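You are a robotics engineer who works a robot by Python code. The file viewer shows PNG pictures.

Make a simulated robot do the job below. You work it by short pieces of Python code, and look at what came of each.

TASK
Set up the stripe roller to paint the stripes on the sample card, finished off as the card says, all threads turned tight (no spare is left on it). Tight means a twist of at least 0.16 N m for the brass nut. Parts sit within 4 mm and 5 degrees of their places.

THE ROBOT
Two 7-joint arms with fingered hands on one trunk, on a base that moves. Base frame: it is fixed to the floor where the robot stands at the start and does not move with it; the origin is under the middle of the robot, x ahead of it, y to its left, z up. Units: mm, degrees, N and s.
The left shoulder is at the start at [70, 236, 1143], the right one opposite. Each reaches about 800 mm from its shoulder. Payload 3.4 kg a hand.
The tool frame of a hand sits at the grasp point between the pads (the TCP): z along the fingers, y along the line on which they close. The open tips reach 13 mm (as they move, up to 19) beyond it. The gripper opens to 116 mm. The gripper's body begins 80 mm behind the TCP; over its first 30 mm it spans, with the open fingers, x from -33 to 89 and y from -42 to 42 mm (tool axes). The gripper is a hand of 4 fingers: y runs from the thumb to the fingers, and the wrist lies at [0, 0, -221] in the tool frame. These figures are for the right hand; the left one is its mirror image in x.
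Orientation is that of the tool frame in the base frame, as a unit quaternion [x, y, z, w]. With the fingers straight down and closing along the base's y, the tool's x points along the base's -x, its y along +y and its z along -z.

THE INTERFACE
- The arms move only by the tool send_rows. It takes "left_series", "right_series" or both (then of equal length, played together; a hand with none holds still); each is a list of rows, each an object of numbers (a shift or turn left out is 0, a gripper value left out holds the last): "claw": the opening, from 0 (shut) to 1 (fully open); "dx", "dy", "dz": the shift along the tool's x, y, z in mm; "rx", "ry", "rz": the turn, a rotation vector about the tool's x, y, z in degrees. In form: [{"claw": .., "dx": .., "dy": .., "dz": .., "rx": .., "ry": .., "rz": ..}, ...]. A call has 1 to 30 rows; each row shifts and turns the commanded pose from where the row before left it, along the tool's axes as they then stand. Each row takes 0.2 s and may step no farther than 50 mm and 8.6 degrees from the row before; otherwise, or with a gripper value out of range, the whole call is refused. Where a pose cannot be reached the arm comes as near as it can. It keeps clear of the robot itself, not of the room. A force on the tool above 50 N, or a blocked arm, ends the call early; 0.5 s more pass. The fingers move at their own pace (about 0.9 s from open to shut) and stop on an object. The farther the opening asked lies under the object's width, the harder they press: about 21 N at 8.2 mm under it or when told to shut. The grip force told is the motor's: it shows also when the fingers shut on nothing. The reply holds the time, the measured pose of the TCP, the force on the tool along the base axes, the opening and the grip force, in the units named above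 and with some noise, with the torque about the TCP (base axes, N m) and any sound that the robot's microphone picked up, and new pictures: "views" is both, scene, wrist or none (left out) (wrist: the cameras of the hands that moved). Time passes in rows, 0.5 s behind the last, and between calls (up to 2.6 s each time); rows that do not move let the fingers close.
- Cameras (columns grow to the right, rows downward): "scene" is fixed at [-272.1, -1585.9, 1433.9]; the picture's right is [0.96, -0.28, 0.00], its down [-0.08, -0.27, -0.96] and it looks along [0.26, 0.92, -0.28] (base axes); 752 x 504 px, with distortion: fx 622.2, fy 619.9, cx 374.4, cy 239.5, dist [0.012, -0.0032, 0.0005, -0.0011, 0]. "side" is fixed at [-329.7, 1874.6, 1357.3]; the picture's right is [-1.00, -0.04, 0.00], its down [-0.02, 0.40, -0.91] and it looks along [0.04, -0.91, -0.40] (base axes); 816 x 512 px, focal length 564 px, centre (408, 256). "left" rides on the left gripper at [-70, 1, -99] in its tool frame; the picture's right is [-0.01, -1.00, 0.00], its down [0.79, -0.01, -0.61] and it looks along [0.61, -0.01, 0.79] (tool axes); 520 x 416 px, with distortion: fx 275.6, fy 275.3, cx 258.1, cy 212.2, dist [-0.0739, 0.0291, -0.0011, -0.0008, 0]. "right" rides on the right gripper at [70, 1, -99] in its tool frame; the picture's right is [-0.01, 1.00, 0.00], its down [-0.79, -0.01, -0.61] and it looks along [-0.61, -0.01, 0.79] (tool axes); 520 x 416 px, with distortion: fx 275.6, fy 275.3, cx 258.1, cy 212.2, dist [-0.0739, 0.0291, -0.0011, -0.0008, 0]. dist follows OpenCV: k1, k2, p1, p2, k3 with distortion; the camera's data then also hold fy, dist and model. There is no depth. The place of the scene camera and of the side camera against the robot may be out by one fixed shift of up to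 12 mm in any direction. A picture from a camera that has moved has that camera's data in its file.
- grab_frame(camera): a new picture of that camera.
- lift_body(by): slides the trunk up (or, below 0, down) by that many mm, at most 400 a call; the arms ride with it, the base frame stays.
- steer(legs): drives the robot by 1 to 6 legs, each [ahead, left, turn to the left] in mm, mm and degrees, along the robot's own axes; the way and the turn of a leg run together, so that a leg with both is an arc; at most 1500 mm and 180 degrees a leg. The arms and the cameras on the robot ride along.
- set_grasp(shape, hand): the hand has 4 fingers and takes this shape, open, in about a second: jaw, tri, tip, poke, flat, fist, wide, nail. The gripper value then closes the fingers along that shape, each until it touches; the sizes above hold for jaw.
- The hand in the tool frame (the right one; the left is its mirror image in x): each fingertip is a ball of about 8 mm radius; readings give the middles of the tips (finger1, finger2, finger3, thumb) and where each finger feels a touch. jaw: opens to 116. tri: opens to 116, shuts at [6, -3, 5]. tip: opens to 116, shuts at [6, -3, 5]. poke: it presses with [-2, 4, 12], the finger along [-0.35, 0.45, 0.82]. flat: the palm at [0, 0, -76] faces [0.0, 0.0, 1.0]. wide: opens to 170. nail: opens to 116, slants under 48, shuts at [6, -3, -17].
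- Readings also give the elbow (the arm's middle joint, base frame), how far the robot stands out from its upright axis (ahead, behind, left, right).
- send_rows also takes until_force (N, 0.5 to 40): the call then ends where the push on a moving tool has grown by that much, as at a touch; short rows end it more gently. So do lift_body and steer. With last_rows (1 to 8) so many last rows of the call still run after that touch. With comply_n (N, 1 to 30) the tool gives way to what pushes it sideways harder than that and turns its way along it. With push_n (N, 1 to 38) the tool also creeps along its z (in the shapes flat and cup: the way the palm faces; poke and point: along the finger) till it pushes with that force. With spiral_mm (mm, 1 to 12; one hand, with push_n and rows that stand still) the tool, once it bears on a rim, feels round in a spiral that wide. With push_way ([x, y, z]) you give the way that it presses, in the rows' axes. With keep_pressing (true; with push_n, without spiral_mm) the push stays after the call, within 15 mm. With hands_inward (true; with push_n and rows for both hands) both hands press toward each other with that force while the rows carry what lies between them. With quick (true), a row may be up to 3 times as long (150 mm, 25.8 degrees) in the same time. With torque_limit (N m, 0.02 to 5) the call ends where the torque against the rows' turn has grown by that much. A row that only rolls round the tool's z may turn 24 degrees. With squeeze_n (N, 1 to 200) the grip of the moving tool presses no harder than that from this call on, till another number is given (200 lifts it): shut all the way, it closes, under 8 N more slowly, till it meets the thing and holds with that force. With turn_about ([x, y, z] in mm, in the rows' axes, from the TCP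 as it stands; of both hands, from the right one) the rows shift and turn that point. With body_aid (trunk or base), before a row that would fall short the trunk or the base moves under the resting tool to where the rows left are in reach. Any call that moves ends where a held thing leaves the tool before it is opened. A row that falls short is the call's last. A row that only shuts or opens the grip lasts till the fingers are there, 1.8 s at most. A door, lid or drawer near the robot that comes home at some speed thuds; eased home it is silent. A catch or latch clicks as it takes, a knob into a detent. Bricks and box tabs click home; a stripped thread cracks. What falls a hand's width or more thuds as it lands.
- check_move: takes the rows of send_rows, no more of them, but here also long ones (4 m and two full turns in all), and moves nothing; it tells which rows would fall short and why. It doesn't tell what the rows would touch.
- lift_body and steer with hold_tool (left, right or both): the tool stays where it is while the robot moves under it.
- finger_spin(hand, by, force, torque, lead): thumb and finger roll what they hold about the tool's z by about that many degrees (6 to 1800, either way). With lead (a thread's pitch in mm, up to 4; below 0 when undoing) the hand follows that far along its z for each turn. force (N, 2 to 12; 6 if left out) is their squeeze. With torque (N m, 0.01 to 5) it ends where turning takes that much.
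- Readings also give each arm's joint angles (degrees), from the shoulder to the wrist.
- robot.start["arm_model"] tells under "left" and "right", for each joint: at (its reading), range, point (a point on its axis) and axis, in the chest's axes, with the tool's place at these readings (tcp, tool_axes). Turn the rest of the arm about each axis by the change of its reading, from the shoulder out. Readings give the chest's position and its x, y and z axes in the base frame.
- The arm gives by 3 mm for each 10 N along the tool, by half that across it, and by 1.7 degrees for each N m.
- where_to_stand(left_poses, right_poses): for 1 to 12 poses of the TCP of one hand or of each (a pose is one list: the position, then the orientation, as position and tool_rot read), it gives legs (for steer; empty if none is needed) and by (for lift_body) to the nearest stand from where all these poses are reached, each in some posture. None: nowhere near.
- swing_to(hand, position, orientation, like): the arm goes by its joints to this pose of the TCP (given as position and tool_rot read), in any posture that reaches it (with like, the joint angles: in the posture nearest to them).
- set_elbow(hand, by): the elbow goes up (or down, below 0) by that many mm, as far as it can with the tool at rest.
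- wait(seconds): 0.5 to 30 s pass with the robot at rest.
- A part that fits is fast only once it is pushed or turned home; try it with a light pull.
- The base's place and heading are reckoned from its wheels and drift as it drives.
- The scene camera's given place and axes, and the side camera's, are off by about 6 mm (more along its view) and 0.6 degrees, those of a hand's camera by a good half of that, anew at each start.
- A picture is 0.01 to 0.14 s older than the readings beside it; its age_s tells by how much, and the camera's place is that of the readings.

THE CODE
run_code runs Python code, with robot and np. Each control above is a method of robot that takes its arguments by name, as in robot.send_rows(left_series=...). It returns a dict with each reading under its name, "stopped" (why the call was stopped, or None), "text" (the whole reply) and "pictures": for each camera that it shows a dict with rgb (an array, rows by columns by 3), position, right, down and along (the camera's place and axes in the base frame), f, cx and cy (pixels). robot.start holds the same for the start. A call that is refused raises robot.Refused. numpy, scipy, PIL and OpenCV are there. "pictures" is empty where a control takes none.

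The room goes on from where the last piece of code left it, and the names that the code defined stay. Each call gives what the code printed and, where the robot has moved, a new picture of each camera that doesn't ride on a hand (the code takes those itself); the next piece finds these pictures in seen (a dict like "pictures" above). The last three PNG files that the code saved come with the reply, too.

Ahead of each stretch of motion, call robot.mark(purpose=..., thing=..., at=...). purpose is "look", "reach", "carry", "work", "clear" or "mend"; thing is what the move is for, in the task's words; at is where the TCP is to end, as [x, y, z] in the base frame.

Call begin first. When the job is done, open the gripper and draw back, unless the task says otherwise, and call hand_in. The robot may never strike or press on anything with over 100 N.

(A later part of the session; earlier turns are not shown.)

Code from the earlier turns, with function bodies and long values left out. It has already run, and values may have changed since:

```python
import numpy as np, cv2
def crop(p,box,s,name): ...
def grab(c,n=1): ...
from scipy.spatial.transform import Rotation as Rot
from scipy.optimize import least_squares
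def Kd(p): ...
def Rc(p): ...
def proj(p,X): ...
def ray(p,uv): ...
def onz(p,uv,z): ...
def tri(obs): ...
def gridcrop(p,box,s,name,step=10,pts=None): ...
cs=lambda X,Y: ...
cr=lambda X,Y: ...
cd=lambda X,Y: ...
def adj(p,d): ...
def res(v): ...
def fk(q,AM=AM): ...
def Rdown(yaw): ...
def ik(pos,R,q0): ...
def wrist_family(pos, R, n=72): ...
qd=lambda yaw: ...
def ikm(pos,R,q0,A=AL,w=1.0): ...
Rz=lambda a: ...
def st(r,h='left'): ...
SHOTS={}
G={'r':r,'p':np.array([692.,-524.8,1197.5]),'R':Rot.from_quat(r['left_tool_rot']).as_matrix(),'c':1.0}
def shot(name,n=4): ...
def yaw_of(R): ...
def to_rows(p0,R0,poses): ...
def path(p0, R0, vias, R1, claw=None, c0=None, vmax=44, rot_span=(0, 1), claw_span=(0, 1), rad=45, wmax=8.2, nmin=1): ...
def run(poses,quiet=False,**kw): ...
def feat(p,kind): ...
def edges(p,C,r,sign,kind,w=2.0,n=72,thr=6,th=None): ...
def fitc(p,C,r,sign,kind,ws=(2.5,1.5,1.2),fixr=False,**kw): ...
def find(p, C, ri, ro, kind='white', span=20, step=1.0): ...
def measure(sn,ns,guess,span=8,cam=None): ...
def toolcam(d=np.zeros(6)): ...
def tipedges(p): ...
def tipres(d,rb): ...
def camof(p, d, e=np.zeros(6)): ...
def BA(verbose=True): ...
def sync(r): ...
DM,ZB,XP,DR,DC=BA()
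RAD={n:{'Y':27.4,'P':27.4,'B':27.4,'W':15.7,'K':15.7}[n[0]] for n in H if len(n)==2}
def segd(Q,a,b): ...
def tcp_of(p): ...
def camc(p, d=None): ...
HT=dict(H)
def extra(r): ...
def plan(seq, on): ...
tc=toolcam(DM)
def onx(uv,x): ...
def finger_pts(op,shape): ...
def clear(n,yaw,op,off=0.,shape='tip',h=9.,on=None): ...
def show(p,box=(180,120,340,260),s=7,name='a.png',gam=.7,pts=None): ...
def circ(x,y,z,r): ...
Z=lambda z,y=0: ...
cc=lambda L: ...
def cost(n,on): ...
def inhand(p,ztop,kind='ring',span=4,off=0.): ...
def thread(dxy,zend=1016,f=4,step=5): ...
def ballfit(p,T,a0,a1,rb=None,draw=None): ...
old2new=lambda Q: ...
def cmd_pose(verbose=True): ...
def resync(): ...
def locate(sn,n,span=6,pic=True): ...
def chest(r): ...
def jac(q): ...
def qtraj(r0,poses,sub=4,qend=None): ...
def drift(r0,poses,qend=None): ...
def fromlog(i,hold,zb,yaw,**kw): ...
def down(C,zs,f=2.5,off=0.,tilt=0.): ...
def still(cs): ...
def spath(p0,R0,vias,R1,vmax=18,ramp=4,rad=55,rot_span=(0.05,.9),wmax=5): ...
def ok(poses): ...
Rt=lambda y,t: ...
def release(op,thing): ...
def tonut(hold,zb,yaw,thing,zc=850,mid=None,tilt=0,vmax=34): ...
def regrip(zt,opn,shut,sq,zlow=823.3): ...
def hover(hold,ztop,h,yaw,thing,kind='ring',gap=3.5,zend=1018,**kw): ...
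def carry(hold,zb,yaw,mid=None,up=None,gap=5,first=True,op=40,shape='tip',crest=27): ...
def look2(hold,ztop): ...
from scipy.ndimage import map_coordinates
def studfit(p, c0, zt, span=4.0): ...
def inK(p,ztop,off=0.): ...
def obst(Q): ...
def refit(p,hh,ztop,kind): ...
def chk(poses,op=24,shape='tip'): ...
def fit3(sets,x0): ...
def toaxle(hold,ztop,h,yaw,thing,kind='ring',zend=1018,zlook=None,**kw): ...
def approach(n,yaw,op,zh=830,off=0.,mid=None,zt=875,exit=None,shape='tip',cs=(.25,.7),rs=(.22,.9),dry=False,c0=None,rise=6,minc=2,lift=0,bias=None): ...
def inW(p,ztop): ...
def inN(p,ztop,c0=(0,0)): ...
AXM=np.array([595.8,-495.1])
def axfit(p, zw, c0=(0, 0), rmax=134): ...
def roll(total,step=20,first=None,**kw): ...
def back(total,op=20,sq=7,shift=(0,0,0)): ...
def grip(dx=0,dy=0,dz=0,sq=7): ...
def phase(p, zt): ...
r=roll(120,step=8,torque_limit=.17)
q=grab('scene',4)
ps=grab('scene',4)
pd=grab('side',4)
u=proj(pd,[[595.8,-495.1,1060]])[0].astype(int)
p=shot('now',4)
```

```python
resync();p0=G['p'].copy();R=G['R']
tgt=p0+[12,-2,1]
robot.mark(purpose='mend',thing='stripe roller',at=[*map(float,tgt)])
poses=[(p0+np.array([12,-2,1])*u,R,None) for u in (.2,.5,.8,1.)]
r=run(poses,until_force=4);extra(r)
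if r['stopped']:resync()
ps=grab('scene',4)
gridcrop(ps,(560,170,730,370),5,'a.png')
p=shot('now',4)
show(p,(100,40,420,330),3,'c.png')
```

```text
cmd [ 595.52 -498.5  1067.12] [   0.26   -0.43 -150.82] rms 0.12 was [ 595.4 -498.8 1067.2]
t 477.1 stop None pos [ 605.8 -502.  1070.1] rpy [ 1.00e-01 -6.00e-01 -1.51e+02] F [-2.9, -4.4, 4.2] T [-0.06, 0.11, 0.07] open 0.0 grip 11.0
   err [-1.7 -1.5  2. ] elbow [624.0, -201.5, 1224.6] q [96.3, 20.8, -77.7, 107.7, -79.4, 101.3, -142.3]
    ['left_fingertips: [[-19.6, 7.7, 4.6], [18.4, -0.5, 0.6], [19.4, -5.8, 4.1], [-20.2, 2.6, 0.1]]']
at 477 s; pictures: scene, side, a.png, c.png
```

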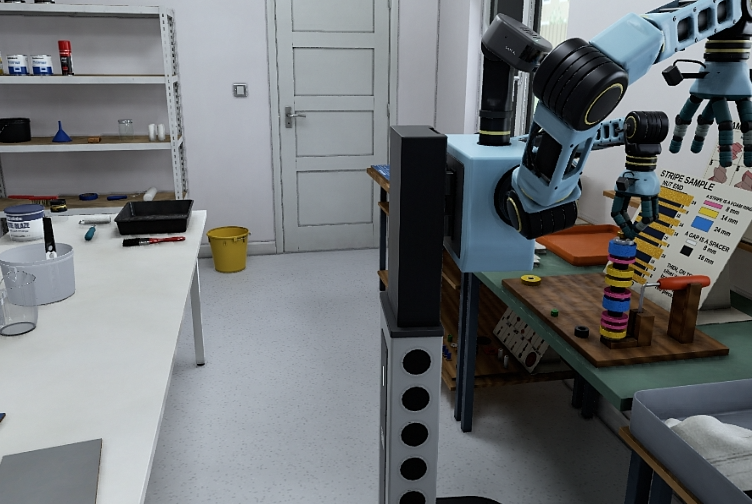

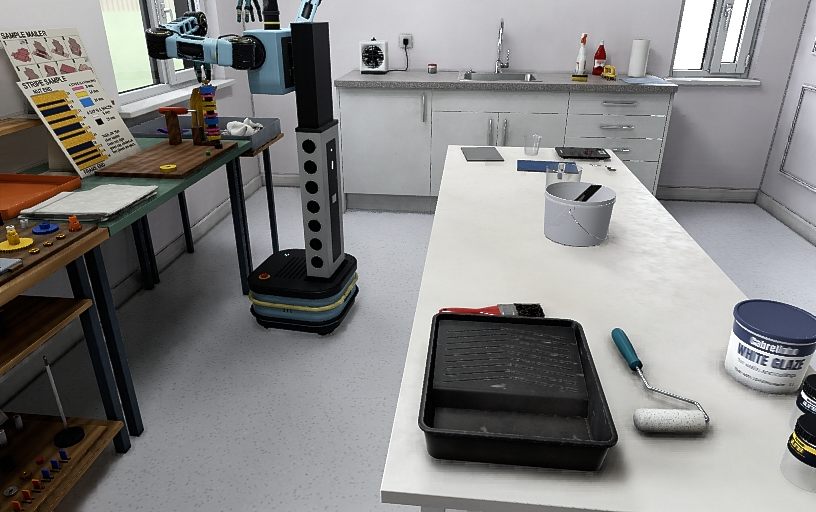

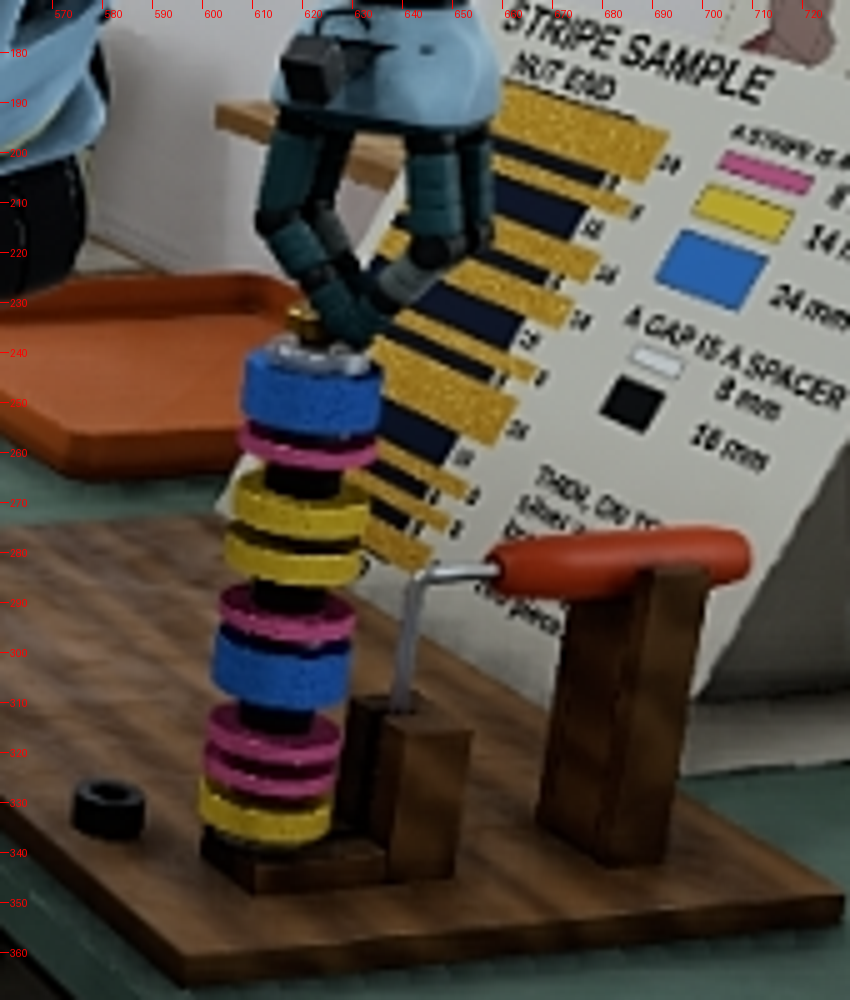

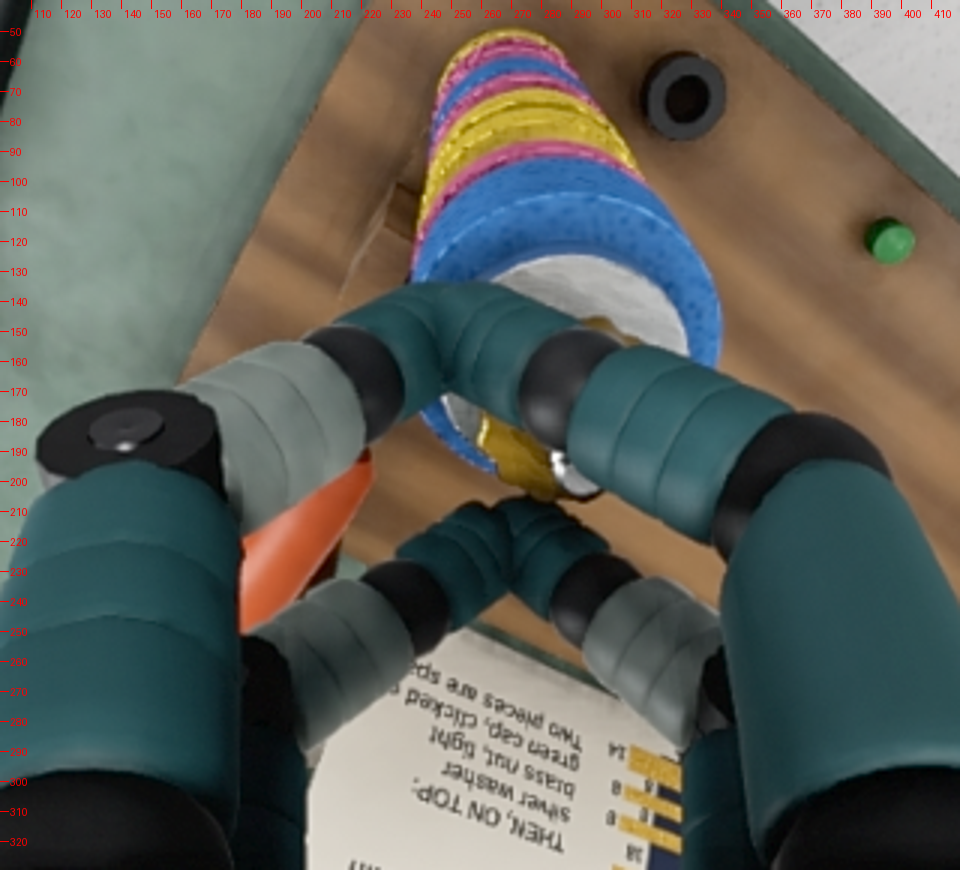

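```python
p0=G['p'].copy();R0=G['R'];Y=110.
R1=Rdown(Y);AX=np.array(AXM[:2],float);T=AX-(R1@[-19,0,5])[:2];print(T,AXM)
Rm=Rdown(yaw_of(R0))
pre=[(p0+[0,-1.5,5],Rm,None),(p0+[0,-2,16],Rm,None),(np.array([*(p0[:2]*.5+T*.5),1096.]),Rm,None),(np.array([*T,1098.]),Rm,38/116)]
rows=to_rows(p0,R0,pre)
tot=Y-yaw_of(R0);n=int(np.ceil(tot/23.9));rows+=[dict(rz=-tot/n) for i in range(n)]
rows+=[dict(dz=9.),dict(dz=5.)]
print(tot,robot.check_move(left_series=rows)['text'][:600])
```

```text
[ 602.29838272 -512.95415979] [ 595.8 -495.1]
260.81954139638697 every row is in reach
left fingertips at the last pose, as now bent (base frame): [[588.0, -498.0, 1079.0], [609.0, -531.0, 1083.0], [614.0, -529.0, 1080.0], [593.0, -495.0, 1083.0]]
at 477 s; pictures: scene, side
```

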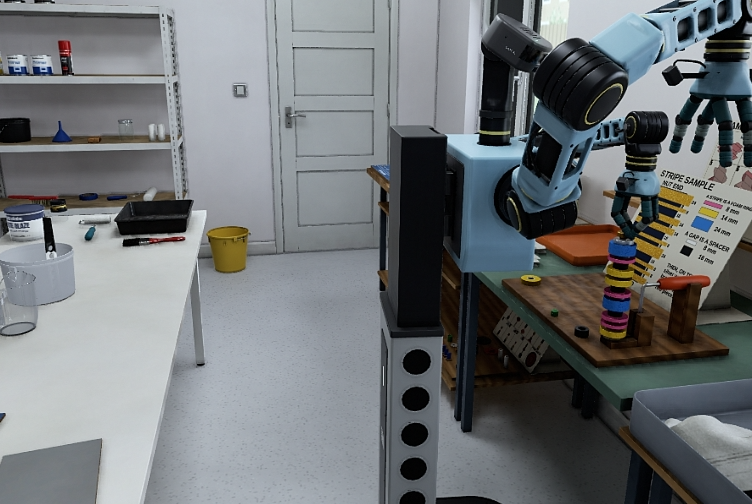

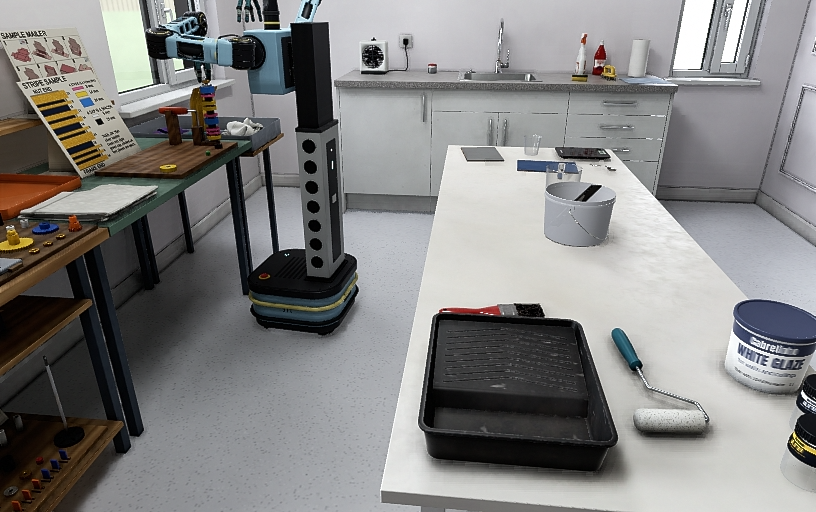

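```python
robot.mark(purpose='mend',thing='brass nut',at=[float(T[0]),float(T[1]),1084.])
r=robot.send_rows(left_series=rows);G['r']=r;G['c']=38/116;st(r);extra(r);resync()
p=shot('nb',4)
show(p,(170,60,350,240),5,'c.png',pts=np.vstack([circ(-19,0,G['p'][2]-1049.5,20.4),circ(-19,0,G['p'][2]-1077.5,3.3)]))
ps=grab('scene',4)
gridcrop(ps,(595,200,655,260),12,'a.png')
```

```text
t 481.6 stop None pos [ 602.7 -513.1 1084.5] rpy [ 1.0e-01 -1.0e-01  1.1e+02] F [-0.6, 0.0, 0.2] T [0.0, -0.01, 0.02] open 37.2 grip 0.0
    ['left_fingertips: [[-18.9, 26.9, 5.5], [18.5, 27.0, 4.3], [18.9, -27.2, 5.8], [-18.7, -27.3, 5.2]]']
cmd [ 601.89 -513.   1084.11] [-9.0000e-02  7.0000e-02  1.1008e+02] rms 0.19 was [ 607.5 -500.5 1068.1]
at 482 s; pictures: scene, side, c.png, a.png
```

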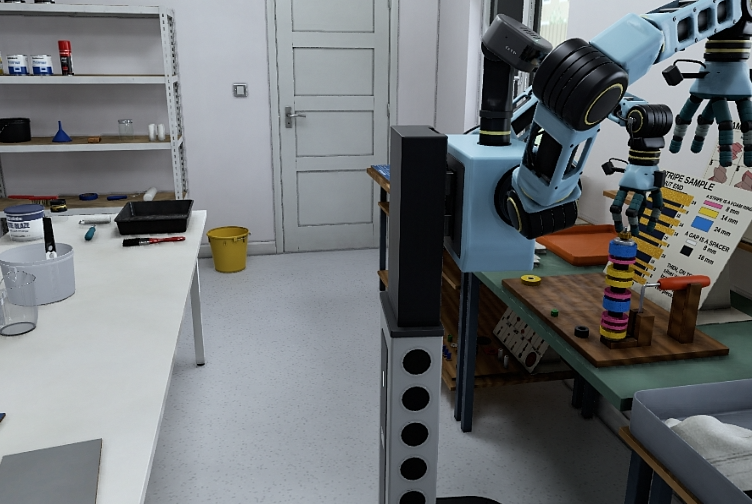

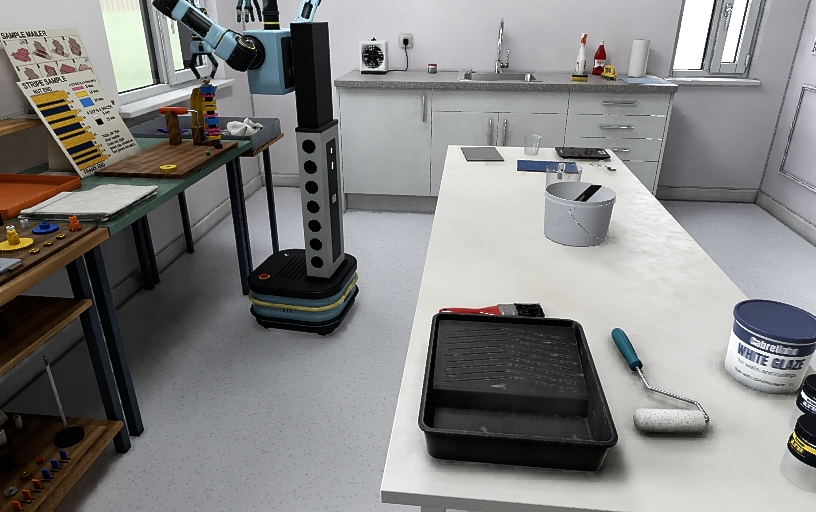

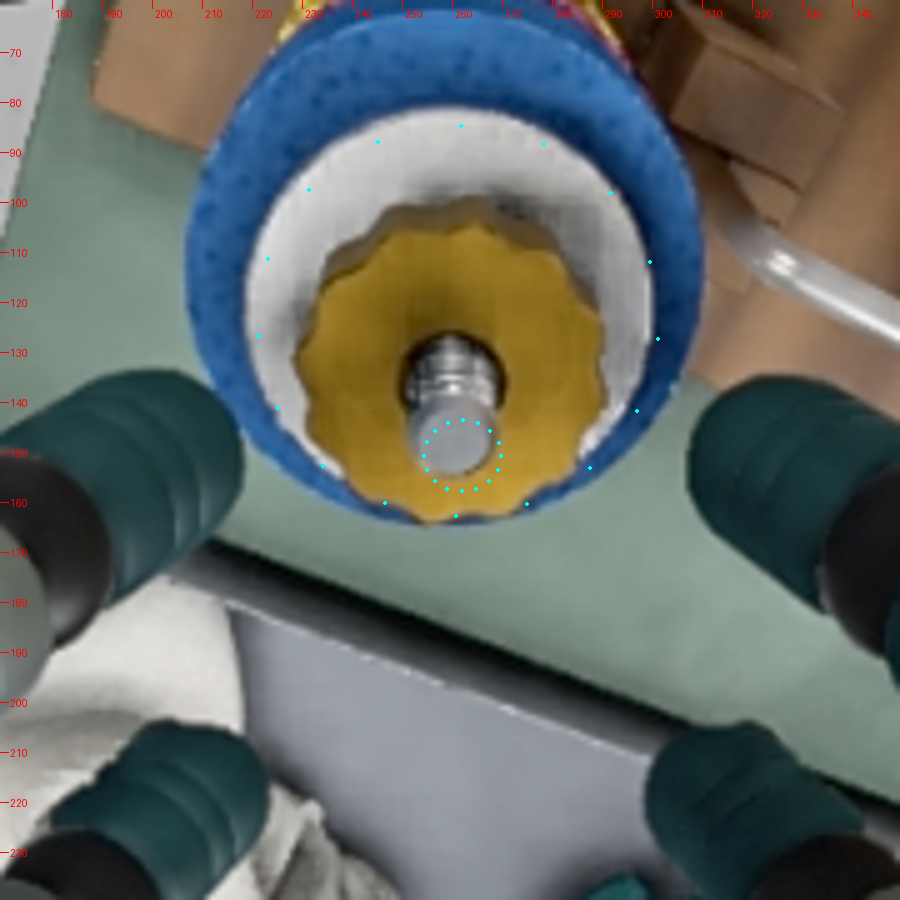

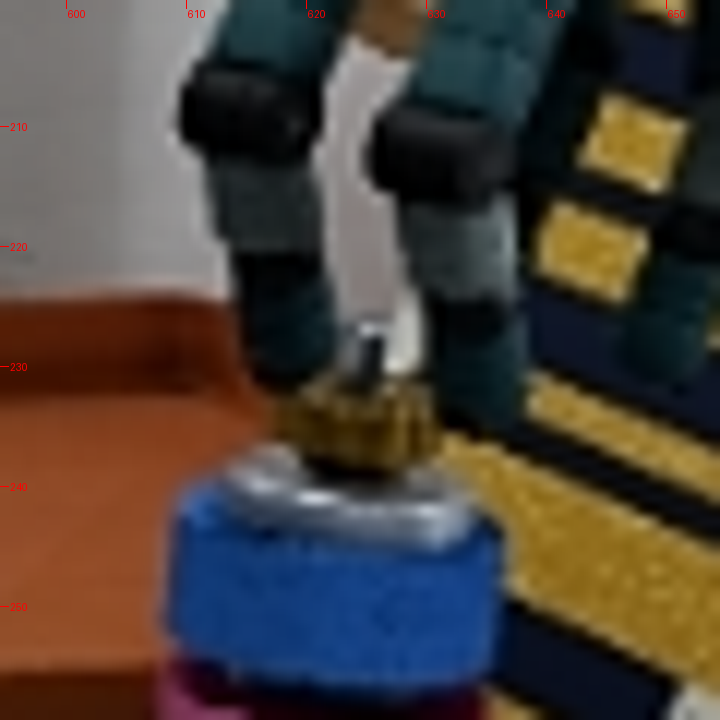

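```python
ps=grab('scene',12);pd=grab('side',12);p=shot('nb',8)
def ring(cam,C,r,n=24):
    t=np.linspace(0,2*np.pi,n,endpoint=False);return proj(cam,np.c_[C[0]+r*np.cos(t),C[1]+r*np.sin(t),C[2]+0*t])
print(proj(ps,[[595.8,-495.1,1077.5]]),proj(pd,[[595.8,-495.1,1077.5]]))
show(ps,(602,220,646,262),22,'a.png',gam=.7)
show(pd,(195,70,225,100),30,'b.png',gam=.8)
show(p,(195,50,325,180),7,'c.png',gam=.9)
```

```text
[[622.99812363 232.44695804]] [[206.64656458  81.31427795]]
at 482 s; pictures: a.png, b.png, c.png
```

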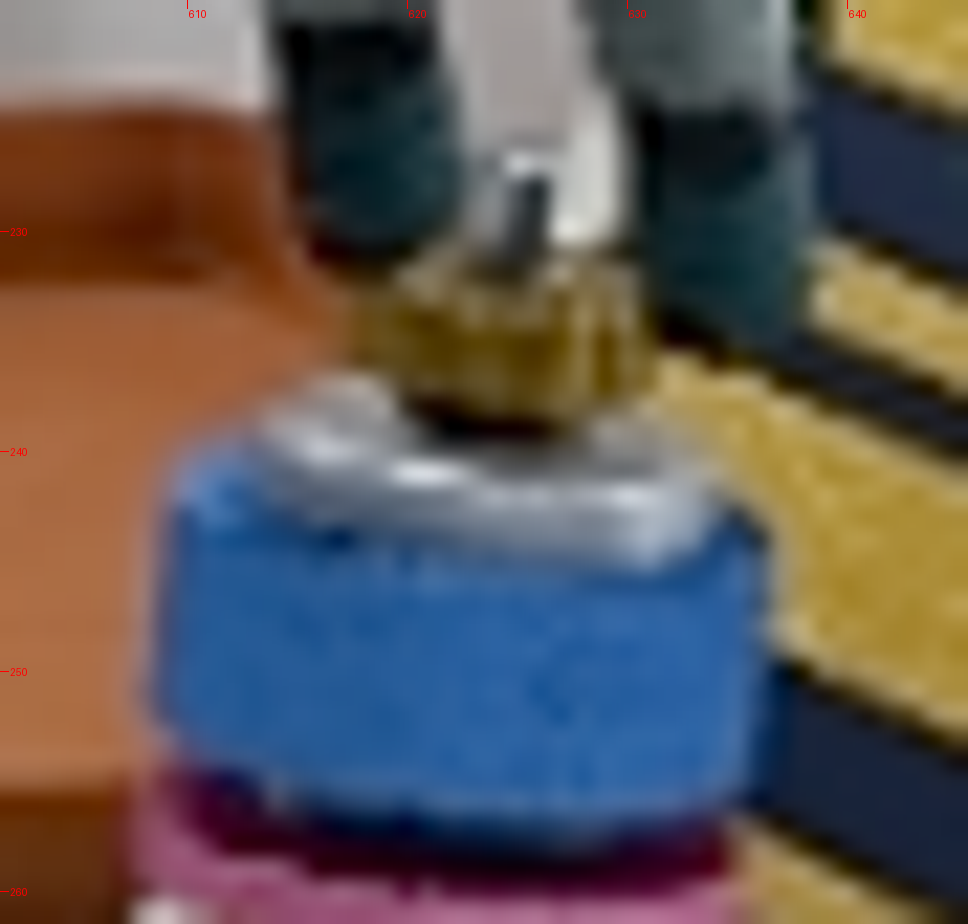

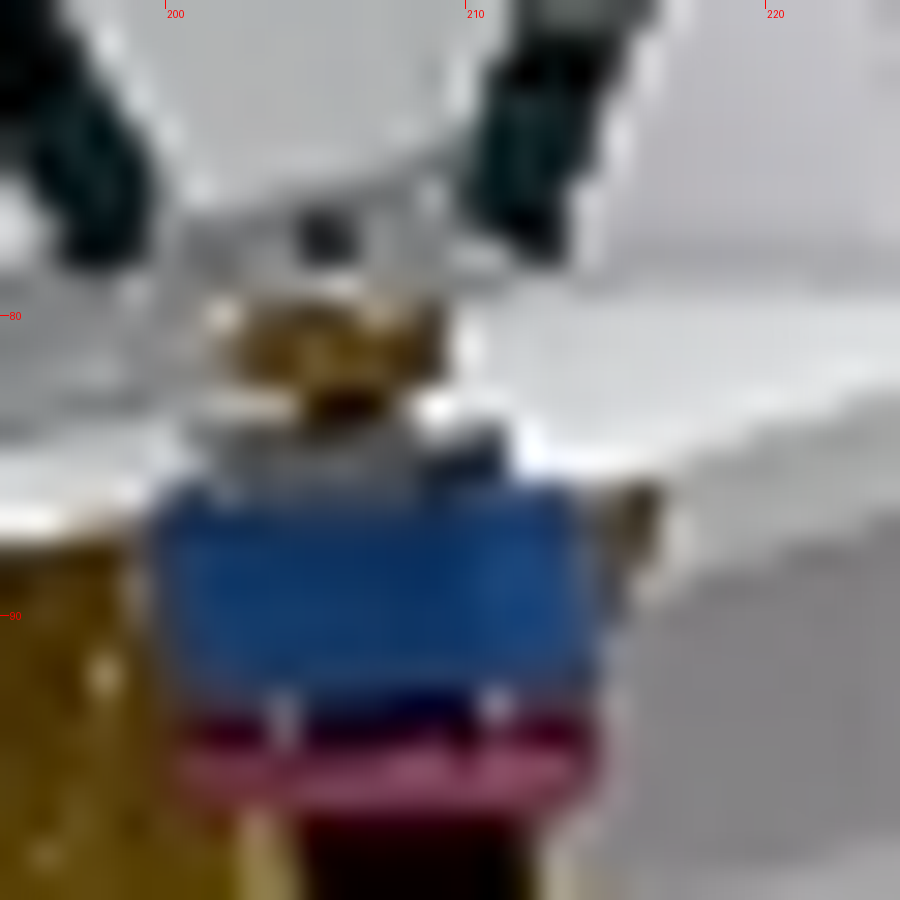

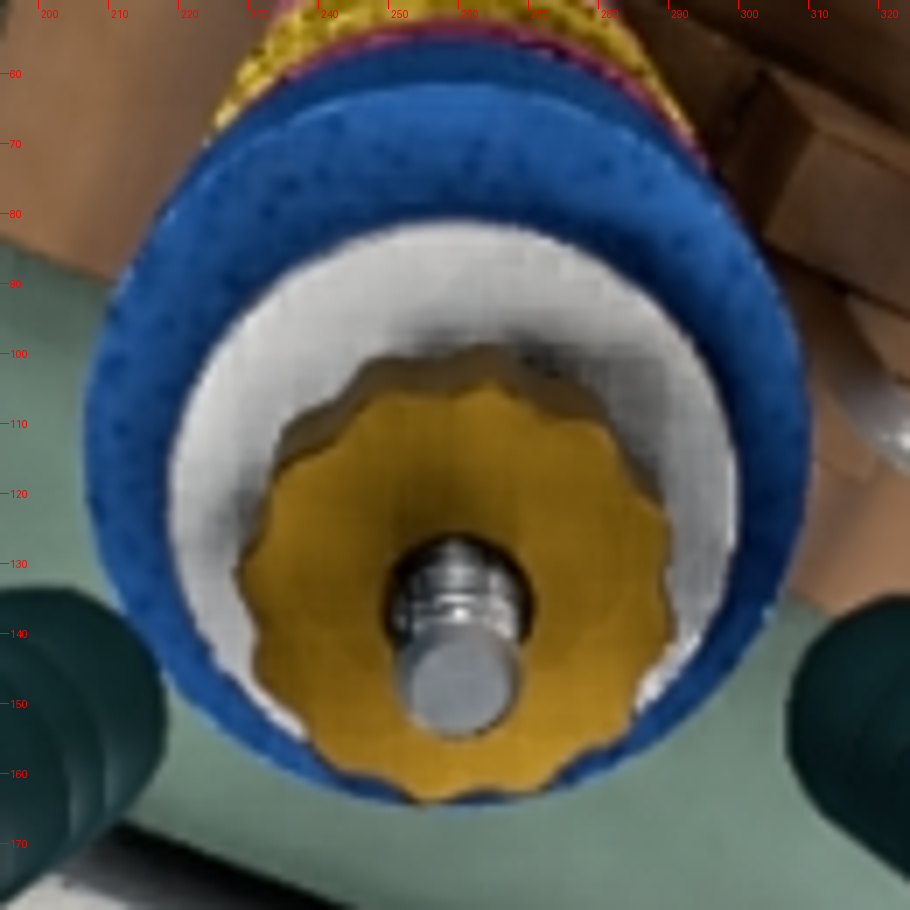

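```python
print(HT,RAD,XP['nut'],XP['cap'])
print(list(SHOTS.keys()))
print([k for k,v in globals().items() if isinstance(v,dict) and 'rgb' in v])
s0=robot.start['pictures']
for nm,f in (('scene','a.png'),('side','b.png')):
    q=s0[nm];u=proj(q,[XP['nut']])[0].astype(int);print(u)
    show(q,(u[0]-18,u[1]-18,u[0]+18,u[1]+14),24,f,gam=.7)
```

```text
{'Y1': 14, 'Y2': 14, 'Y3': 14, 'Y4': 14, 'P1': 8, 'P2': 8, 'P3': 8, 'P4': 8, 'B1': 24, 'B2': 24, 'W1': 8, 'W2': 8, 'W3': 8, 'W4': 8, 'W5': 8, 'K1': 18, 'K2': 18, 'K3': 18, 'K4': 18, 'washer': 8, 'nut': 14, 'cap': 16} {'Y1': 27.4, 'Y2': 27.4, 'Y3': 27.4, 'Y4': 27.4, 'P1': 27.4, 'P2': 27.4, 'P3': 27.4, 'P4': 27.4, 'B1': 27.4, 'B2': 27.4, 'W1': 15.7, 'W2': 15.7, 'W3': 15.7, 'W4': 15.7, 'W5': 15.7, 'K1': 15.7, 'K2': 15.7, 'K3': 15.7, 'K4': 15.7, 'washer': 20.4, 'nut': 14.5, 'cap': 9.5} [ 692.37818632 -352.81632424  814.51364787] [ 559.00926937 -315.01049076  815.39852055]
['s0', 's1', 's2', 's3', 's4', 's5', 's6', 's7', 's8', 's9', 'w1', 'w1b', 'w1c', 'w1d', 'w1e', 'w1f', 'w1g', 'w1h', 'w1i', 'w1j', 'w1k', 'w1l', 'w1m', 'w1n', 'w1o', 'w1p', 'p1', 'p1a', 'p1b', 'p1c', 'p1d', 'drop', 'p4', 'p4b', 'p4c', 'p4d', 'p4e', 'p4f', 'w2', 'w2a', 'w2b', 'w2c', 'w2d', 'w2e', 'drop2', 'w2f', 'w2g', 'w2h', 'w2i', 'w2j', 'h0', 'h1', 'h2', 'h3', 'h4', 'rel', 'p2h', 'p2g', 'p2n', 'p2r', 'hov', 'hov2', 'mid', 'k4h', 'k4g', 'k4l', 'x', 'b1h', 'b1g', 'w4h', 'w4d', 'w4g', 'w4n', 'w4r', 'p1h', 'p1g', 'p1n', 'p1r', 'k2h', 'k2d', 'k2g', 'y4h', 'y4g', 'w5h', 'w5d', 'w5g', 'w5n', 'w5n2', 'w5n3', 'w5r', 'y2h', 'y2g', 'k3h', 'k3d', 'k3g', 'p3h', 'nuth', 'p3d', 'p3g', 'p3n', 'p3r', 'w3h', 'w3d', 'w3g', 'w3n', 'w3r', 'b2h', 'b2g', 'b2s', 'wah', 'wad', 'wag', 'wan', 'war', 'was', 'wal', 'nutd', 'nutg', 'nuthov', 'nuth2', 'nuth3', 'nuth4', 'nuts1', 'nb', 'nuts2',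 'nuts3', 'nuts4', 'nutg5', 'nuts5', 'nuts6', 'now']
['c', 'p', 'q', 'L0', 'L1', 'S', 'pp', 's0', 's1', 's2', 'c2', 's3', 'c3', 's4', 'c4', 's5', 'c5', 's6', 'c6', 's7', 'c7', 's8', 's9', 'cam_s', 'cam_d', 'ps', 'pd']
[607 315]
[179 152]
at 482 s; pictures: a.png, b.png
```

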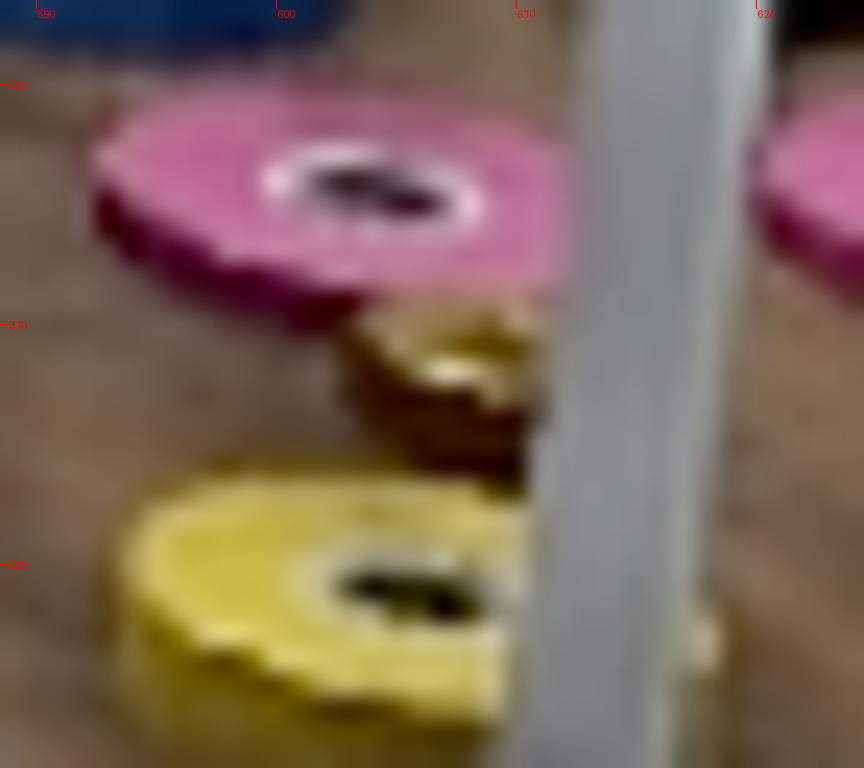

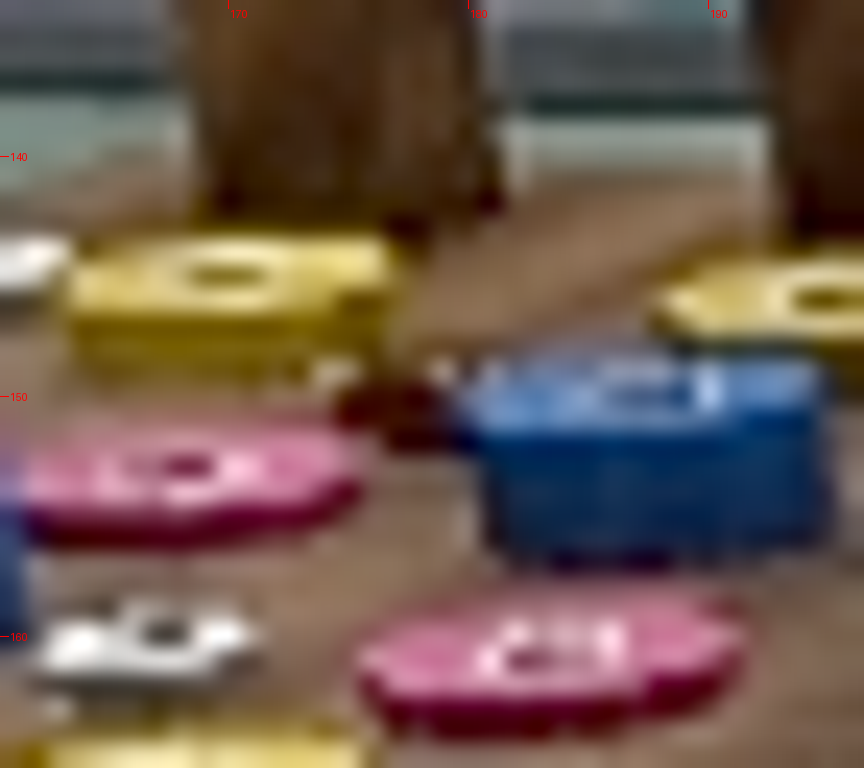

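```python
p=SHOTS['nb'];zt=G['p'][2]
for zw in (33.5,34.5,35.5):
    print(zw,axfit(p,zw,(-20,.8),rmax=150))
print(studfit(p,(-20,.8),zt-1077.5))
# nut outline: top face (far half) and hole
F=p['rgb'].astype(float);Yc=F[...,0]+F[...,1]-2*F[...,2]
def fitz(r0,sign,angs,c,z,ch,w=1.5):
    E=[]
    for a in np.radians(angs):
        rr=r0+np.linspace(-w,w,41);P=np.c_[c[0]+rr*np.cos(a),c[1]+rr*np.sin(a),z+0*rr];uv=proj(tc,P)
        v=map_coordinates(ch,[uv[:,1],uv[:,0]],order=1);g=sign*np.convolve(np.gradient(v),np.ones(5)/5,'same');k=np.argmax(g[3:-3])+3;E.append(P[k,:2])
    E=np.array(E);s=least_squares(lambda v:np.linalg.norm(E-v[:2],axis=1)-v[2],[*c,r0],loss='cauchy',f_scale=.3);return s.x.round(2)
for z in (19,20,21,22):
    print(z,zt-z,'outer',fitz(14,-1,np.arange(-110,111,3),(-20.3,.9),z,Yc),'hole',fitz(4.9,1,np.r_[70:291:4],(-20.3,.9),z,Yc))
```

```text
33.5 (array([-20.58,   0.95]), 57, np.float64(0.13))
34.5 (array([-20.41,   0.96]), 57, np.float64(0.13))
35.5 (array([-20.24,   0.92]), 57, np.float64(0.15))
(array([-20.3       ,   0.8       ,   6.61258459]), 114, np.float64(3.2))
19 1065.1125845885779 outer [-20.29   0.86  13.9 ] hole [-20.38   0.78   4.94]
20 1064.1125845885779 outer [-19.92   0.84  14.02] hole [-20.     0.76   4.96]
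21 1063.1125845885779 outer [-19.55   0.76  14.14] hole [-19.62   0.75   4.97]
22 1062.1125845885779 outer [-19.22   0.84  14.25] hole [-19.24   0.74   5.  ]
at 482 s; pictures: none, as the robot has not moved
```

```python
p0=G['p'].copy();R=Rdown(yaw_of(G['R']));d=R@[-.9,1.0,0]
tg=np.array([p0[0]+d[0],p0[1]+d[1],1065.])
robot.mark(purpose='reach',thing='brass nut',at=[*map(float,tg)])
r=run([(np.array([tg[0],tg[1],z]),R,c) for z,c in ((1077,None),(1069,36/116),(1065,34/116))],until_force=3)
if r['stopped']:resync()
else:
    r=run(still([16,None,None]),squeeze_n=14);extra(r)
p=shot('ng',4)
show(p,(170,70,350,250),5,'c.png')
```

```text
t 482.8 stop None pos [ 601.6 -512.7 1064.9] rpy [ 1.0e-01 -1.0e-01  1.1e+02] F [-0.6, 0.8, 0.7] T [-0.01, 0.0, -0.02] open 33.3 grip 0.1
   err [ 1.  -0.2 -0.1] elbow [571.2, -216.3, 1351.6] q [129.0, 15.9, -109.4, 106.5, -55.1, 74.7, 109.4]
t 484.2 stop None pos [ 601.8 -512.7 1064.4] rpy [ 1.0e-01 -1.0e-01  1.1e+02] F [0.8, 0.5, -0.5] T [-0.02, 0.02, 0.02] open 21.8 grip 14.1
   err [ 1.2 -0.2 -0.6] elbow [571.2, -216.3, 1351.6] q [129.0, 15.9, -109.4, 106.6, -55.1, 74.5, 109.4]
    ['left_fingertips: [[-18.4, 20.0, 5.5], [18.6, 6.3, -0.1], [18.9, -5.3, -0.5], [-19.1, -19.4, 4.2]]', 'left_touch: [[-19.1, 15.2, 5.4], -, -, [-17.9, -14.2, 3.5]]']
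at 484 s; pictures: scene, side, c.png
```

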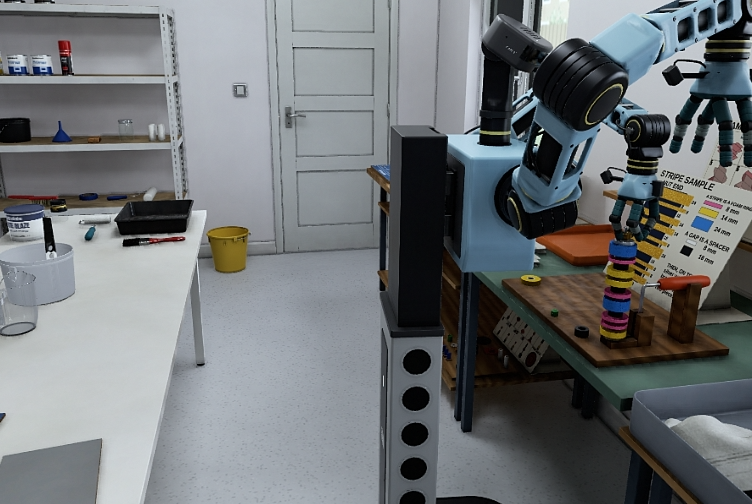

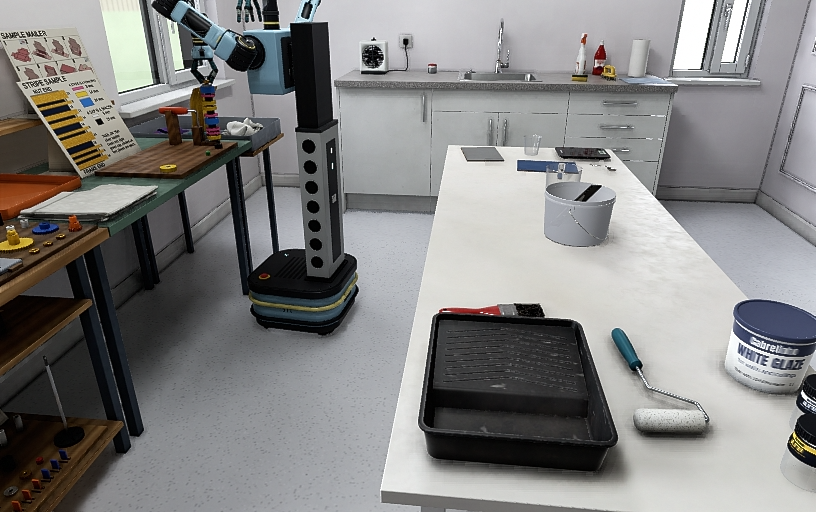

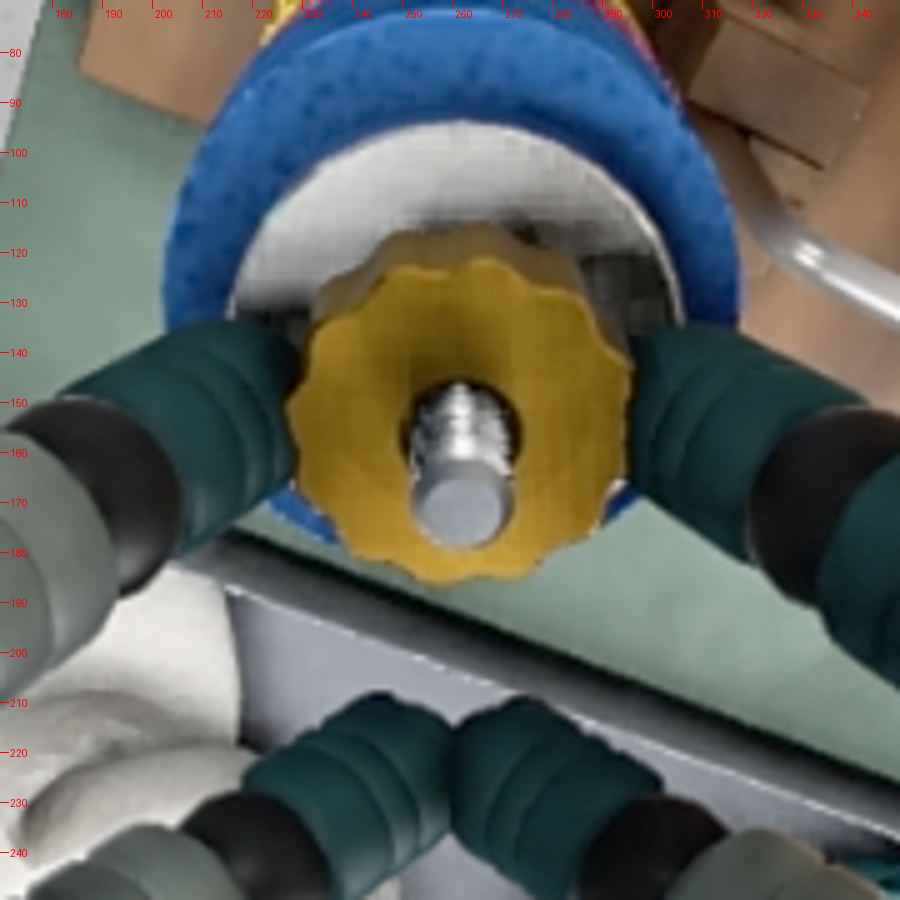

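```python
def axT(r,off=-19.):
    R=Rot.from_quat(r['left_tool_rot']).as_matrix();a=R@np.array([off,0,5])/1000
    return round(float((np.array(r['left_ft_torque'])-np.cross(a,r['left_wrist_force']))[2]),3)
print('before',axT(G['r']))
robot.mark(purpose='work',thing='brass nut',at=[*map(float,G['p'])])
r=robot.send_rows(left_series=[dict(rz=6.) for i in range(22)],turn_about=[-19,0,5],torque_limit=.22);G['r']=r;st(r);extra(r);print('axis torque',axT(r),'q7',r['left_joint angles'][6]);resync()
p=shot('ng2',4)
show(p,(170,70,350,250),5,'c.png')
```

```text
before 0.038
t 491.6 stop None pos [ 574.9 -485.9 1065.7] rpy [  0.2   0.2 -21.8] F [-5.5, -0.6, 3.6] T [-0.03, -0.02, 0.08] open 20.0 grip 8.4
    ['left_fingertips: [[-18.8, 18.9, 4.1], [19.2, 7.7, 0.9], [19.0, -6.2, 1.0], [-18.9, -18.6, 5.5]]', 'left_touch: [[-19.7, 13.8, 4.1], -, -, [-21.7, -14.9, 6.3]]']
axis torque 0.129 q7 -11.6
cmd [ 576.76 -487.36 1064.95] [ -0.05   0.03 -21.88] rms 0.13 was [ 600.6 -512.5 1065. ]
at 492 s; pictures: scene, side, c.png
```

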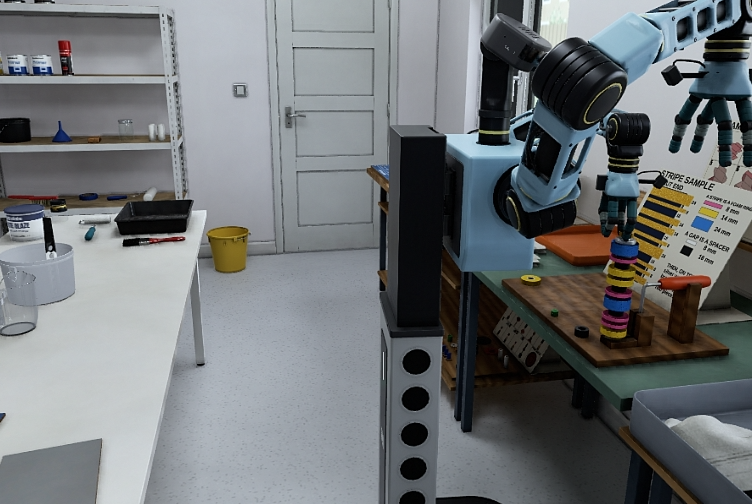

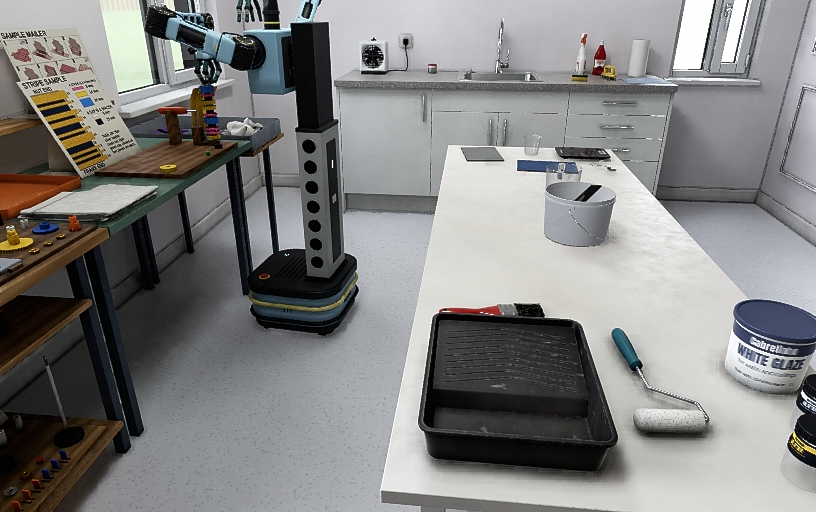

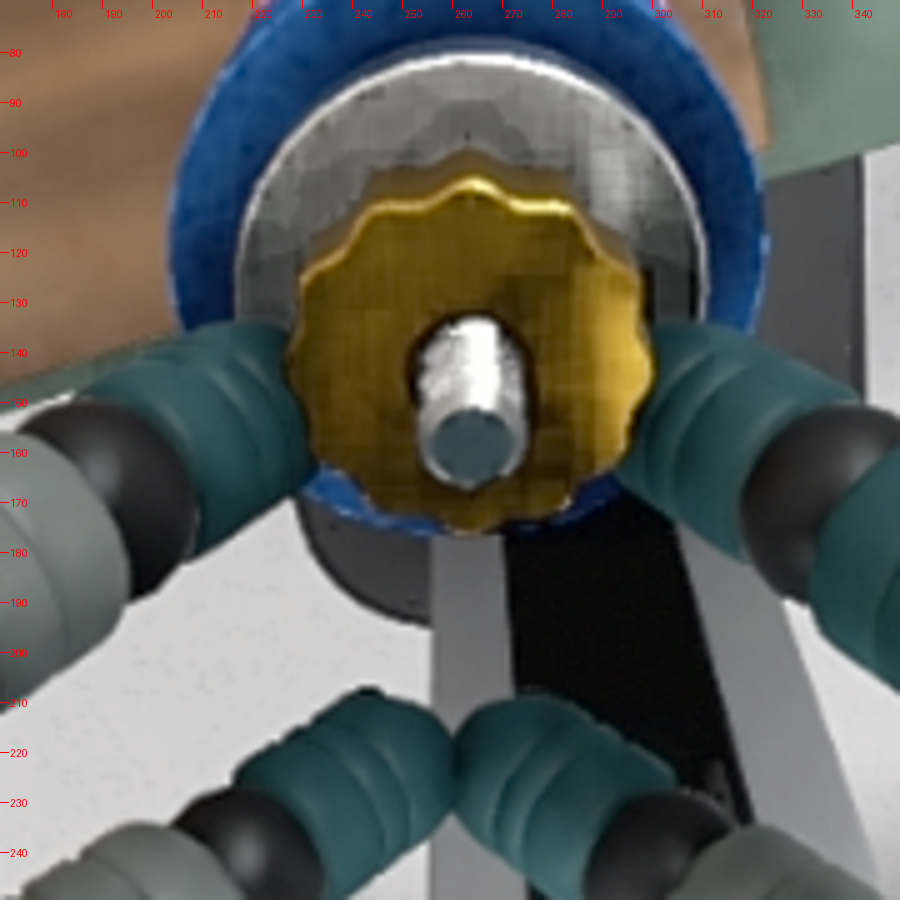

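```python
y0=yaw_of(G['R']);tot=110-y0;n=int(np.ceil(tot/20))
robot.mark(purpose='reach',thing='brass nut',at=[600.6,-512.5,1065.])
rows=[dict(claw=38/116)]+[dict(rz=-tot/n) for i in range(n)]
try:
    r=robot.send_rows(left_series=rows,turn_about=[-19,0,5])
except robot.Refused as e:
    print('refused',e);n=int(np.ceil(tot/8.5));rows=[dict(claw=38/116)]+[dict(rz=-tot/n) for i in range(n)]
    r=robot.send_rows(left_series=rows,turn_about=[-19,0,5])
G['r']=r;G['c']=38/116;st(r);extra(r);resync()
p=shot('ng3',4)
show(p,(170,70,350,250),5,'c.png')
print(studfit(p,(-19,0),G['p'][2]-1077.5),studfit(SHOTS['ng'],(-19,0),1065-1077.5))
```

```text
refused row 2 steps farther than a row can; nothing moved
t 496.6 stop None pos [ 602.6 -513.5 1065. ] rpy [ 1.0e-01 -2.0e-01  1.1e+02] F [-0.8, 0.3, 0.5] T [0.0, -0.01, -0.01] open 38.5 grip 0.1
    ['left_fingertips: [[-18.9, 26.8, 4.1], [18.7, 26.1, 3.6], [18.7, -27.1, 4.6], [-19.5, -27.4, 4.3]]']
cmd [ 601.1  -512.58 1064.64] [  0.14  -0.11 109.97] rms 0.18 was [ 576.8 -487.4 1065. ]
(array([-18.7       ,  -0.8       , -12.85842898]), 124, np.float64(5.0)) (array([-19.3,   0.3, -12.5]), 121, np.float64(6.3))
at 497 s; pictures: scene, side, c.png
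```

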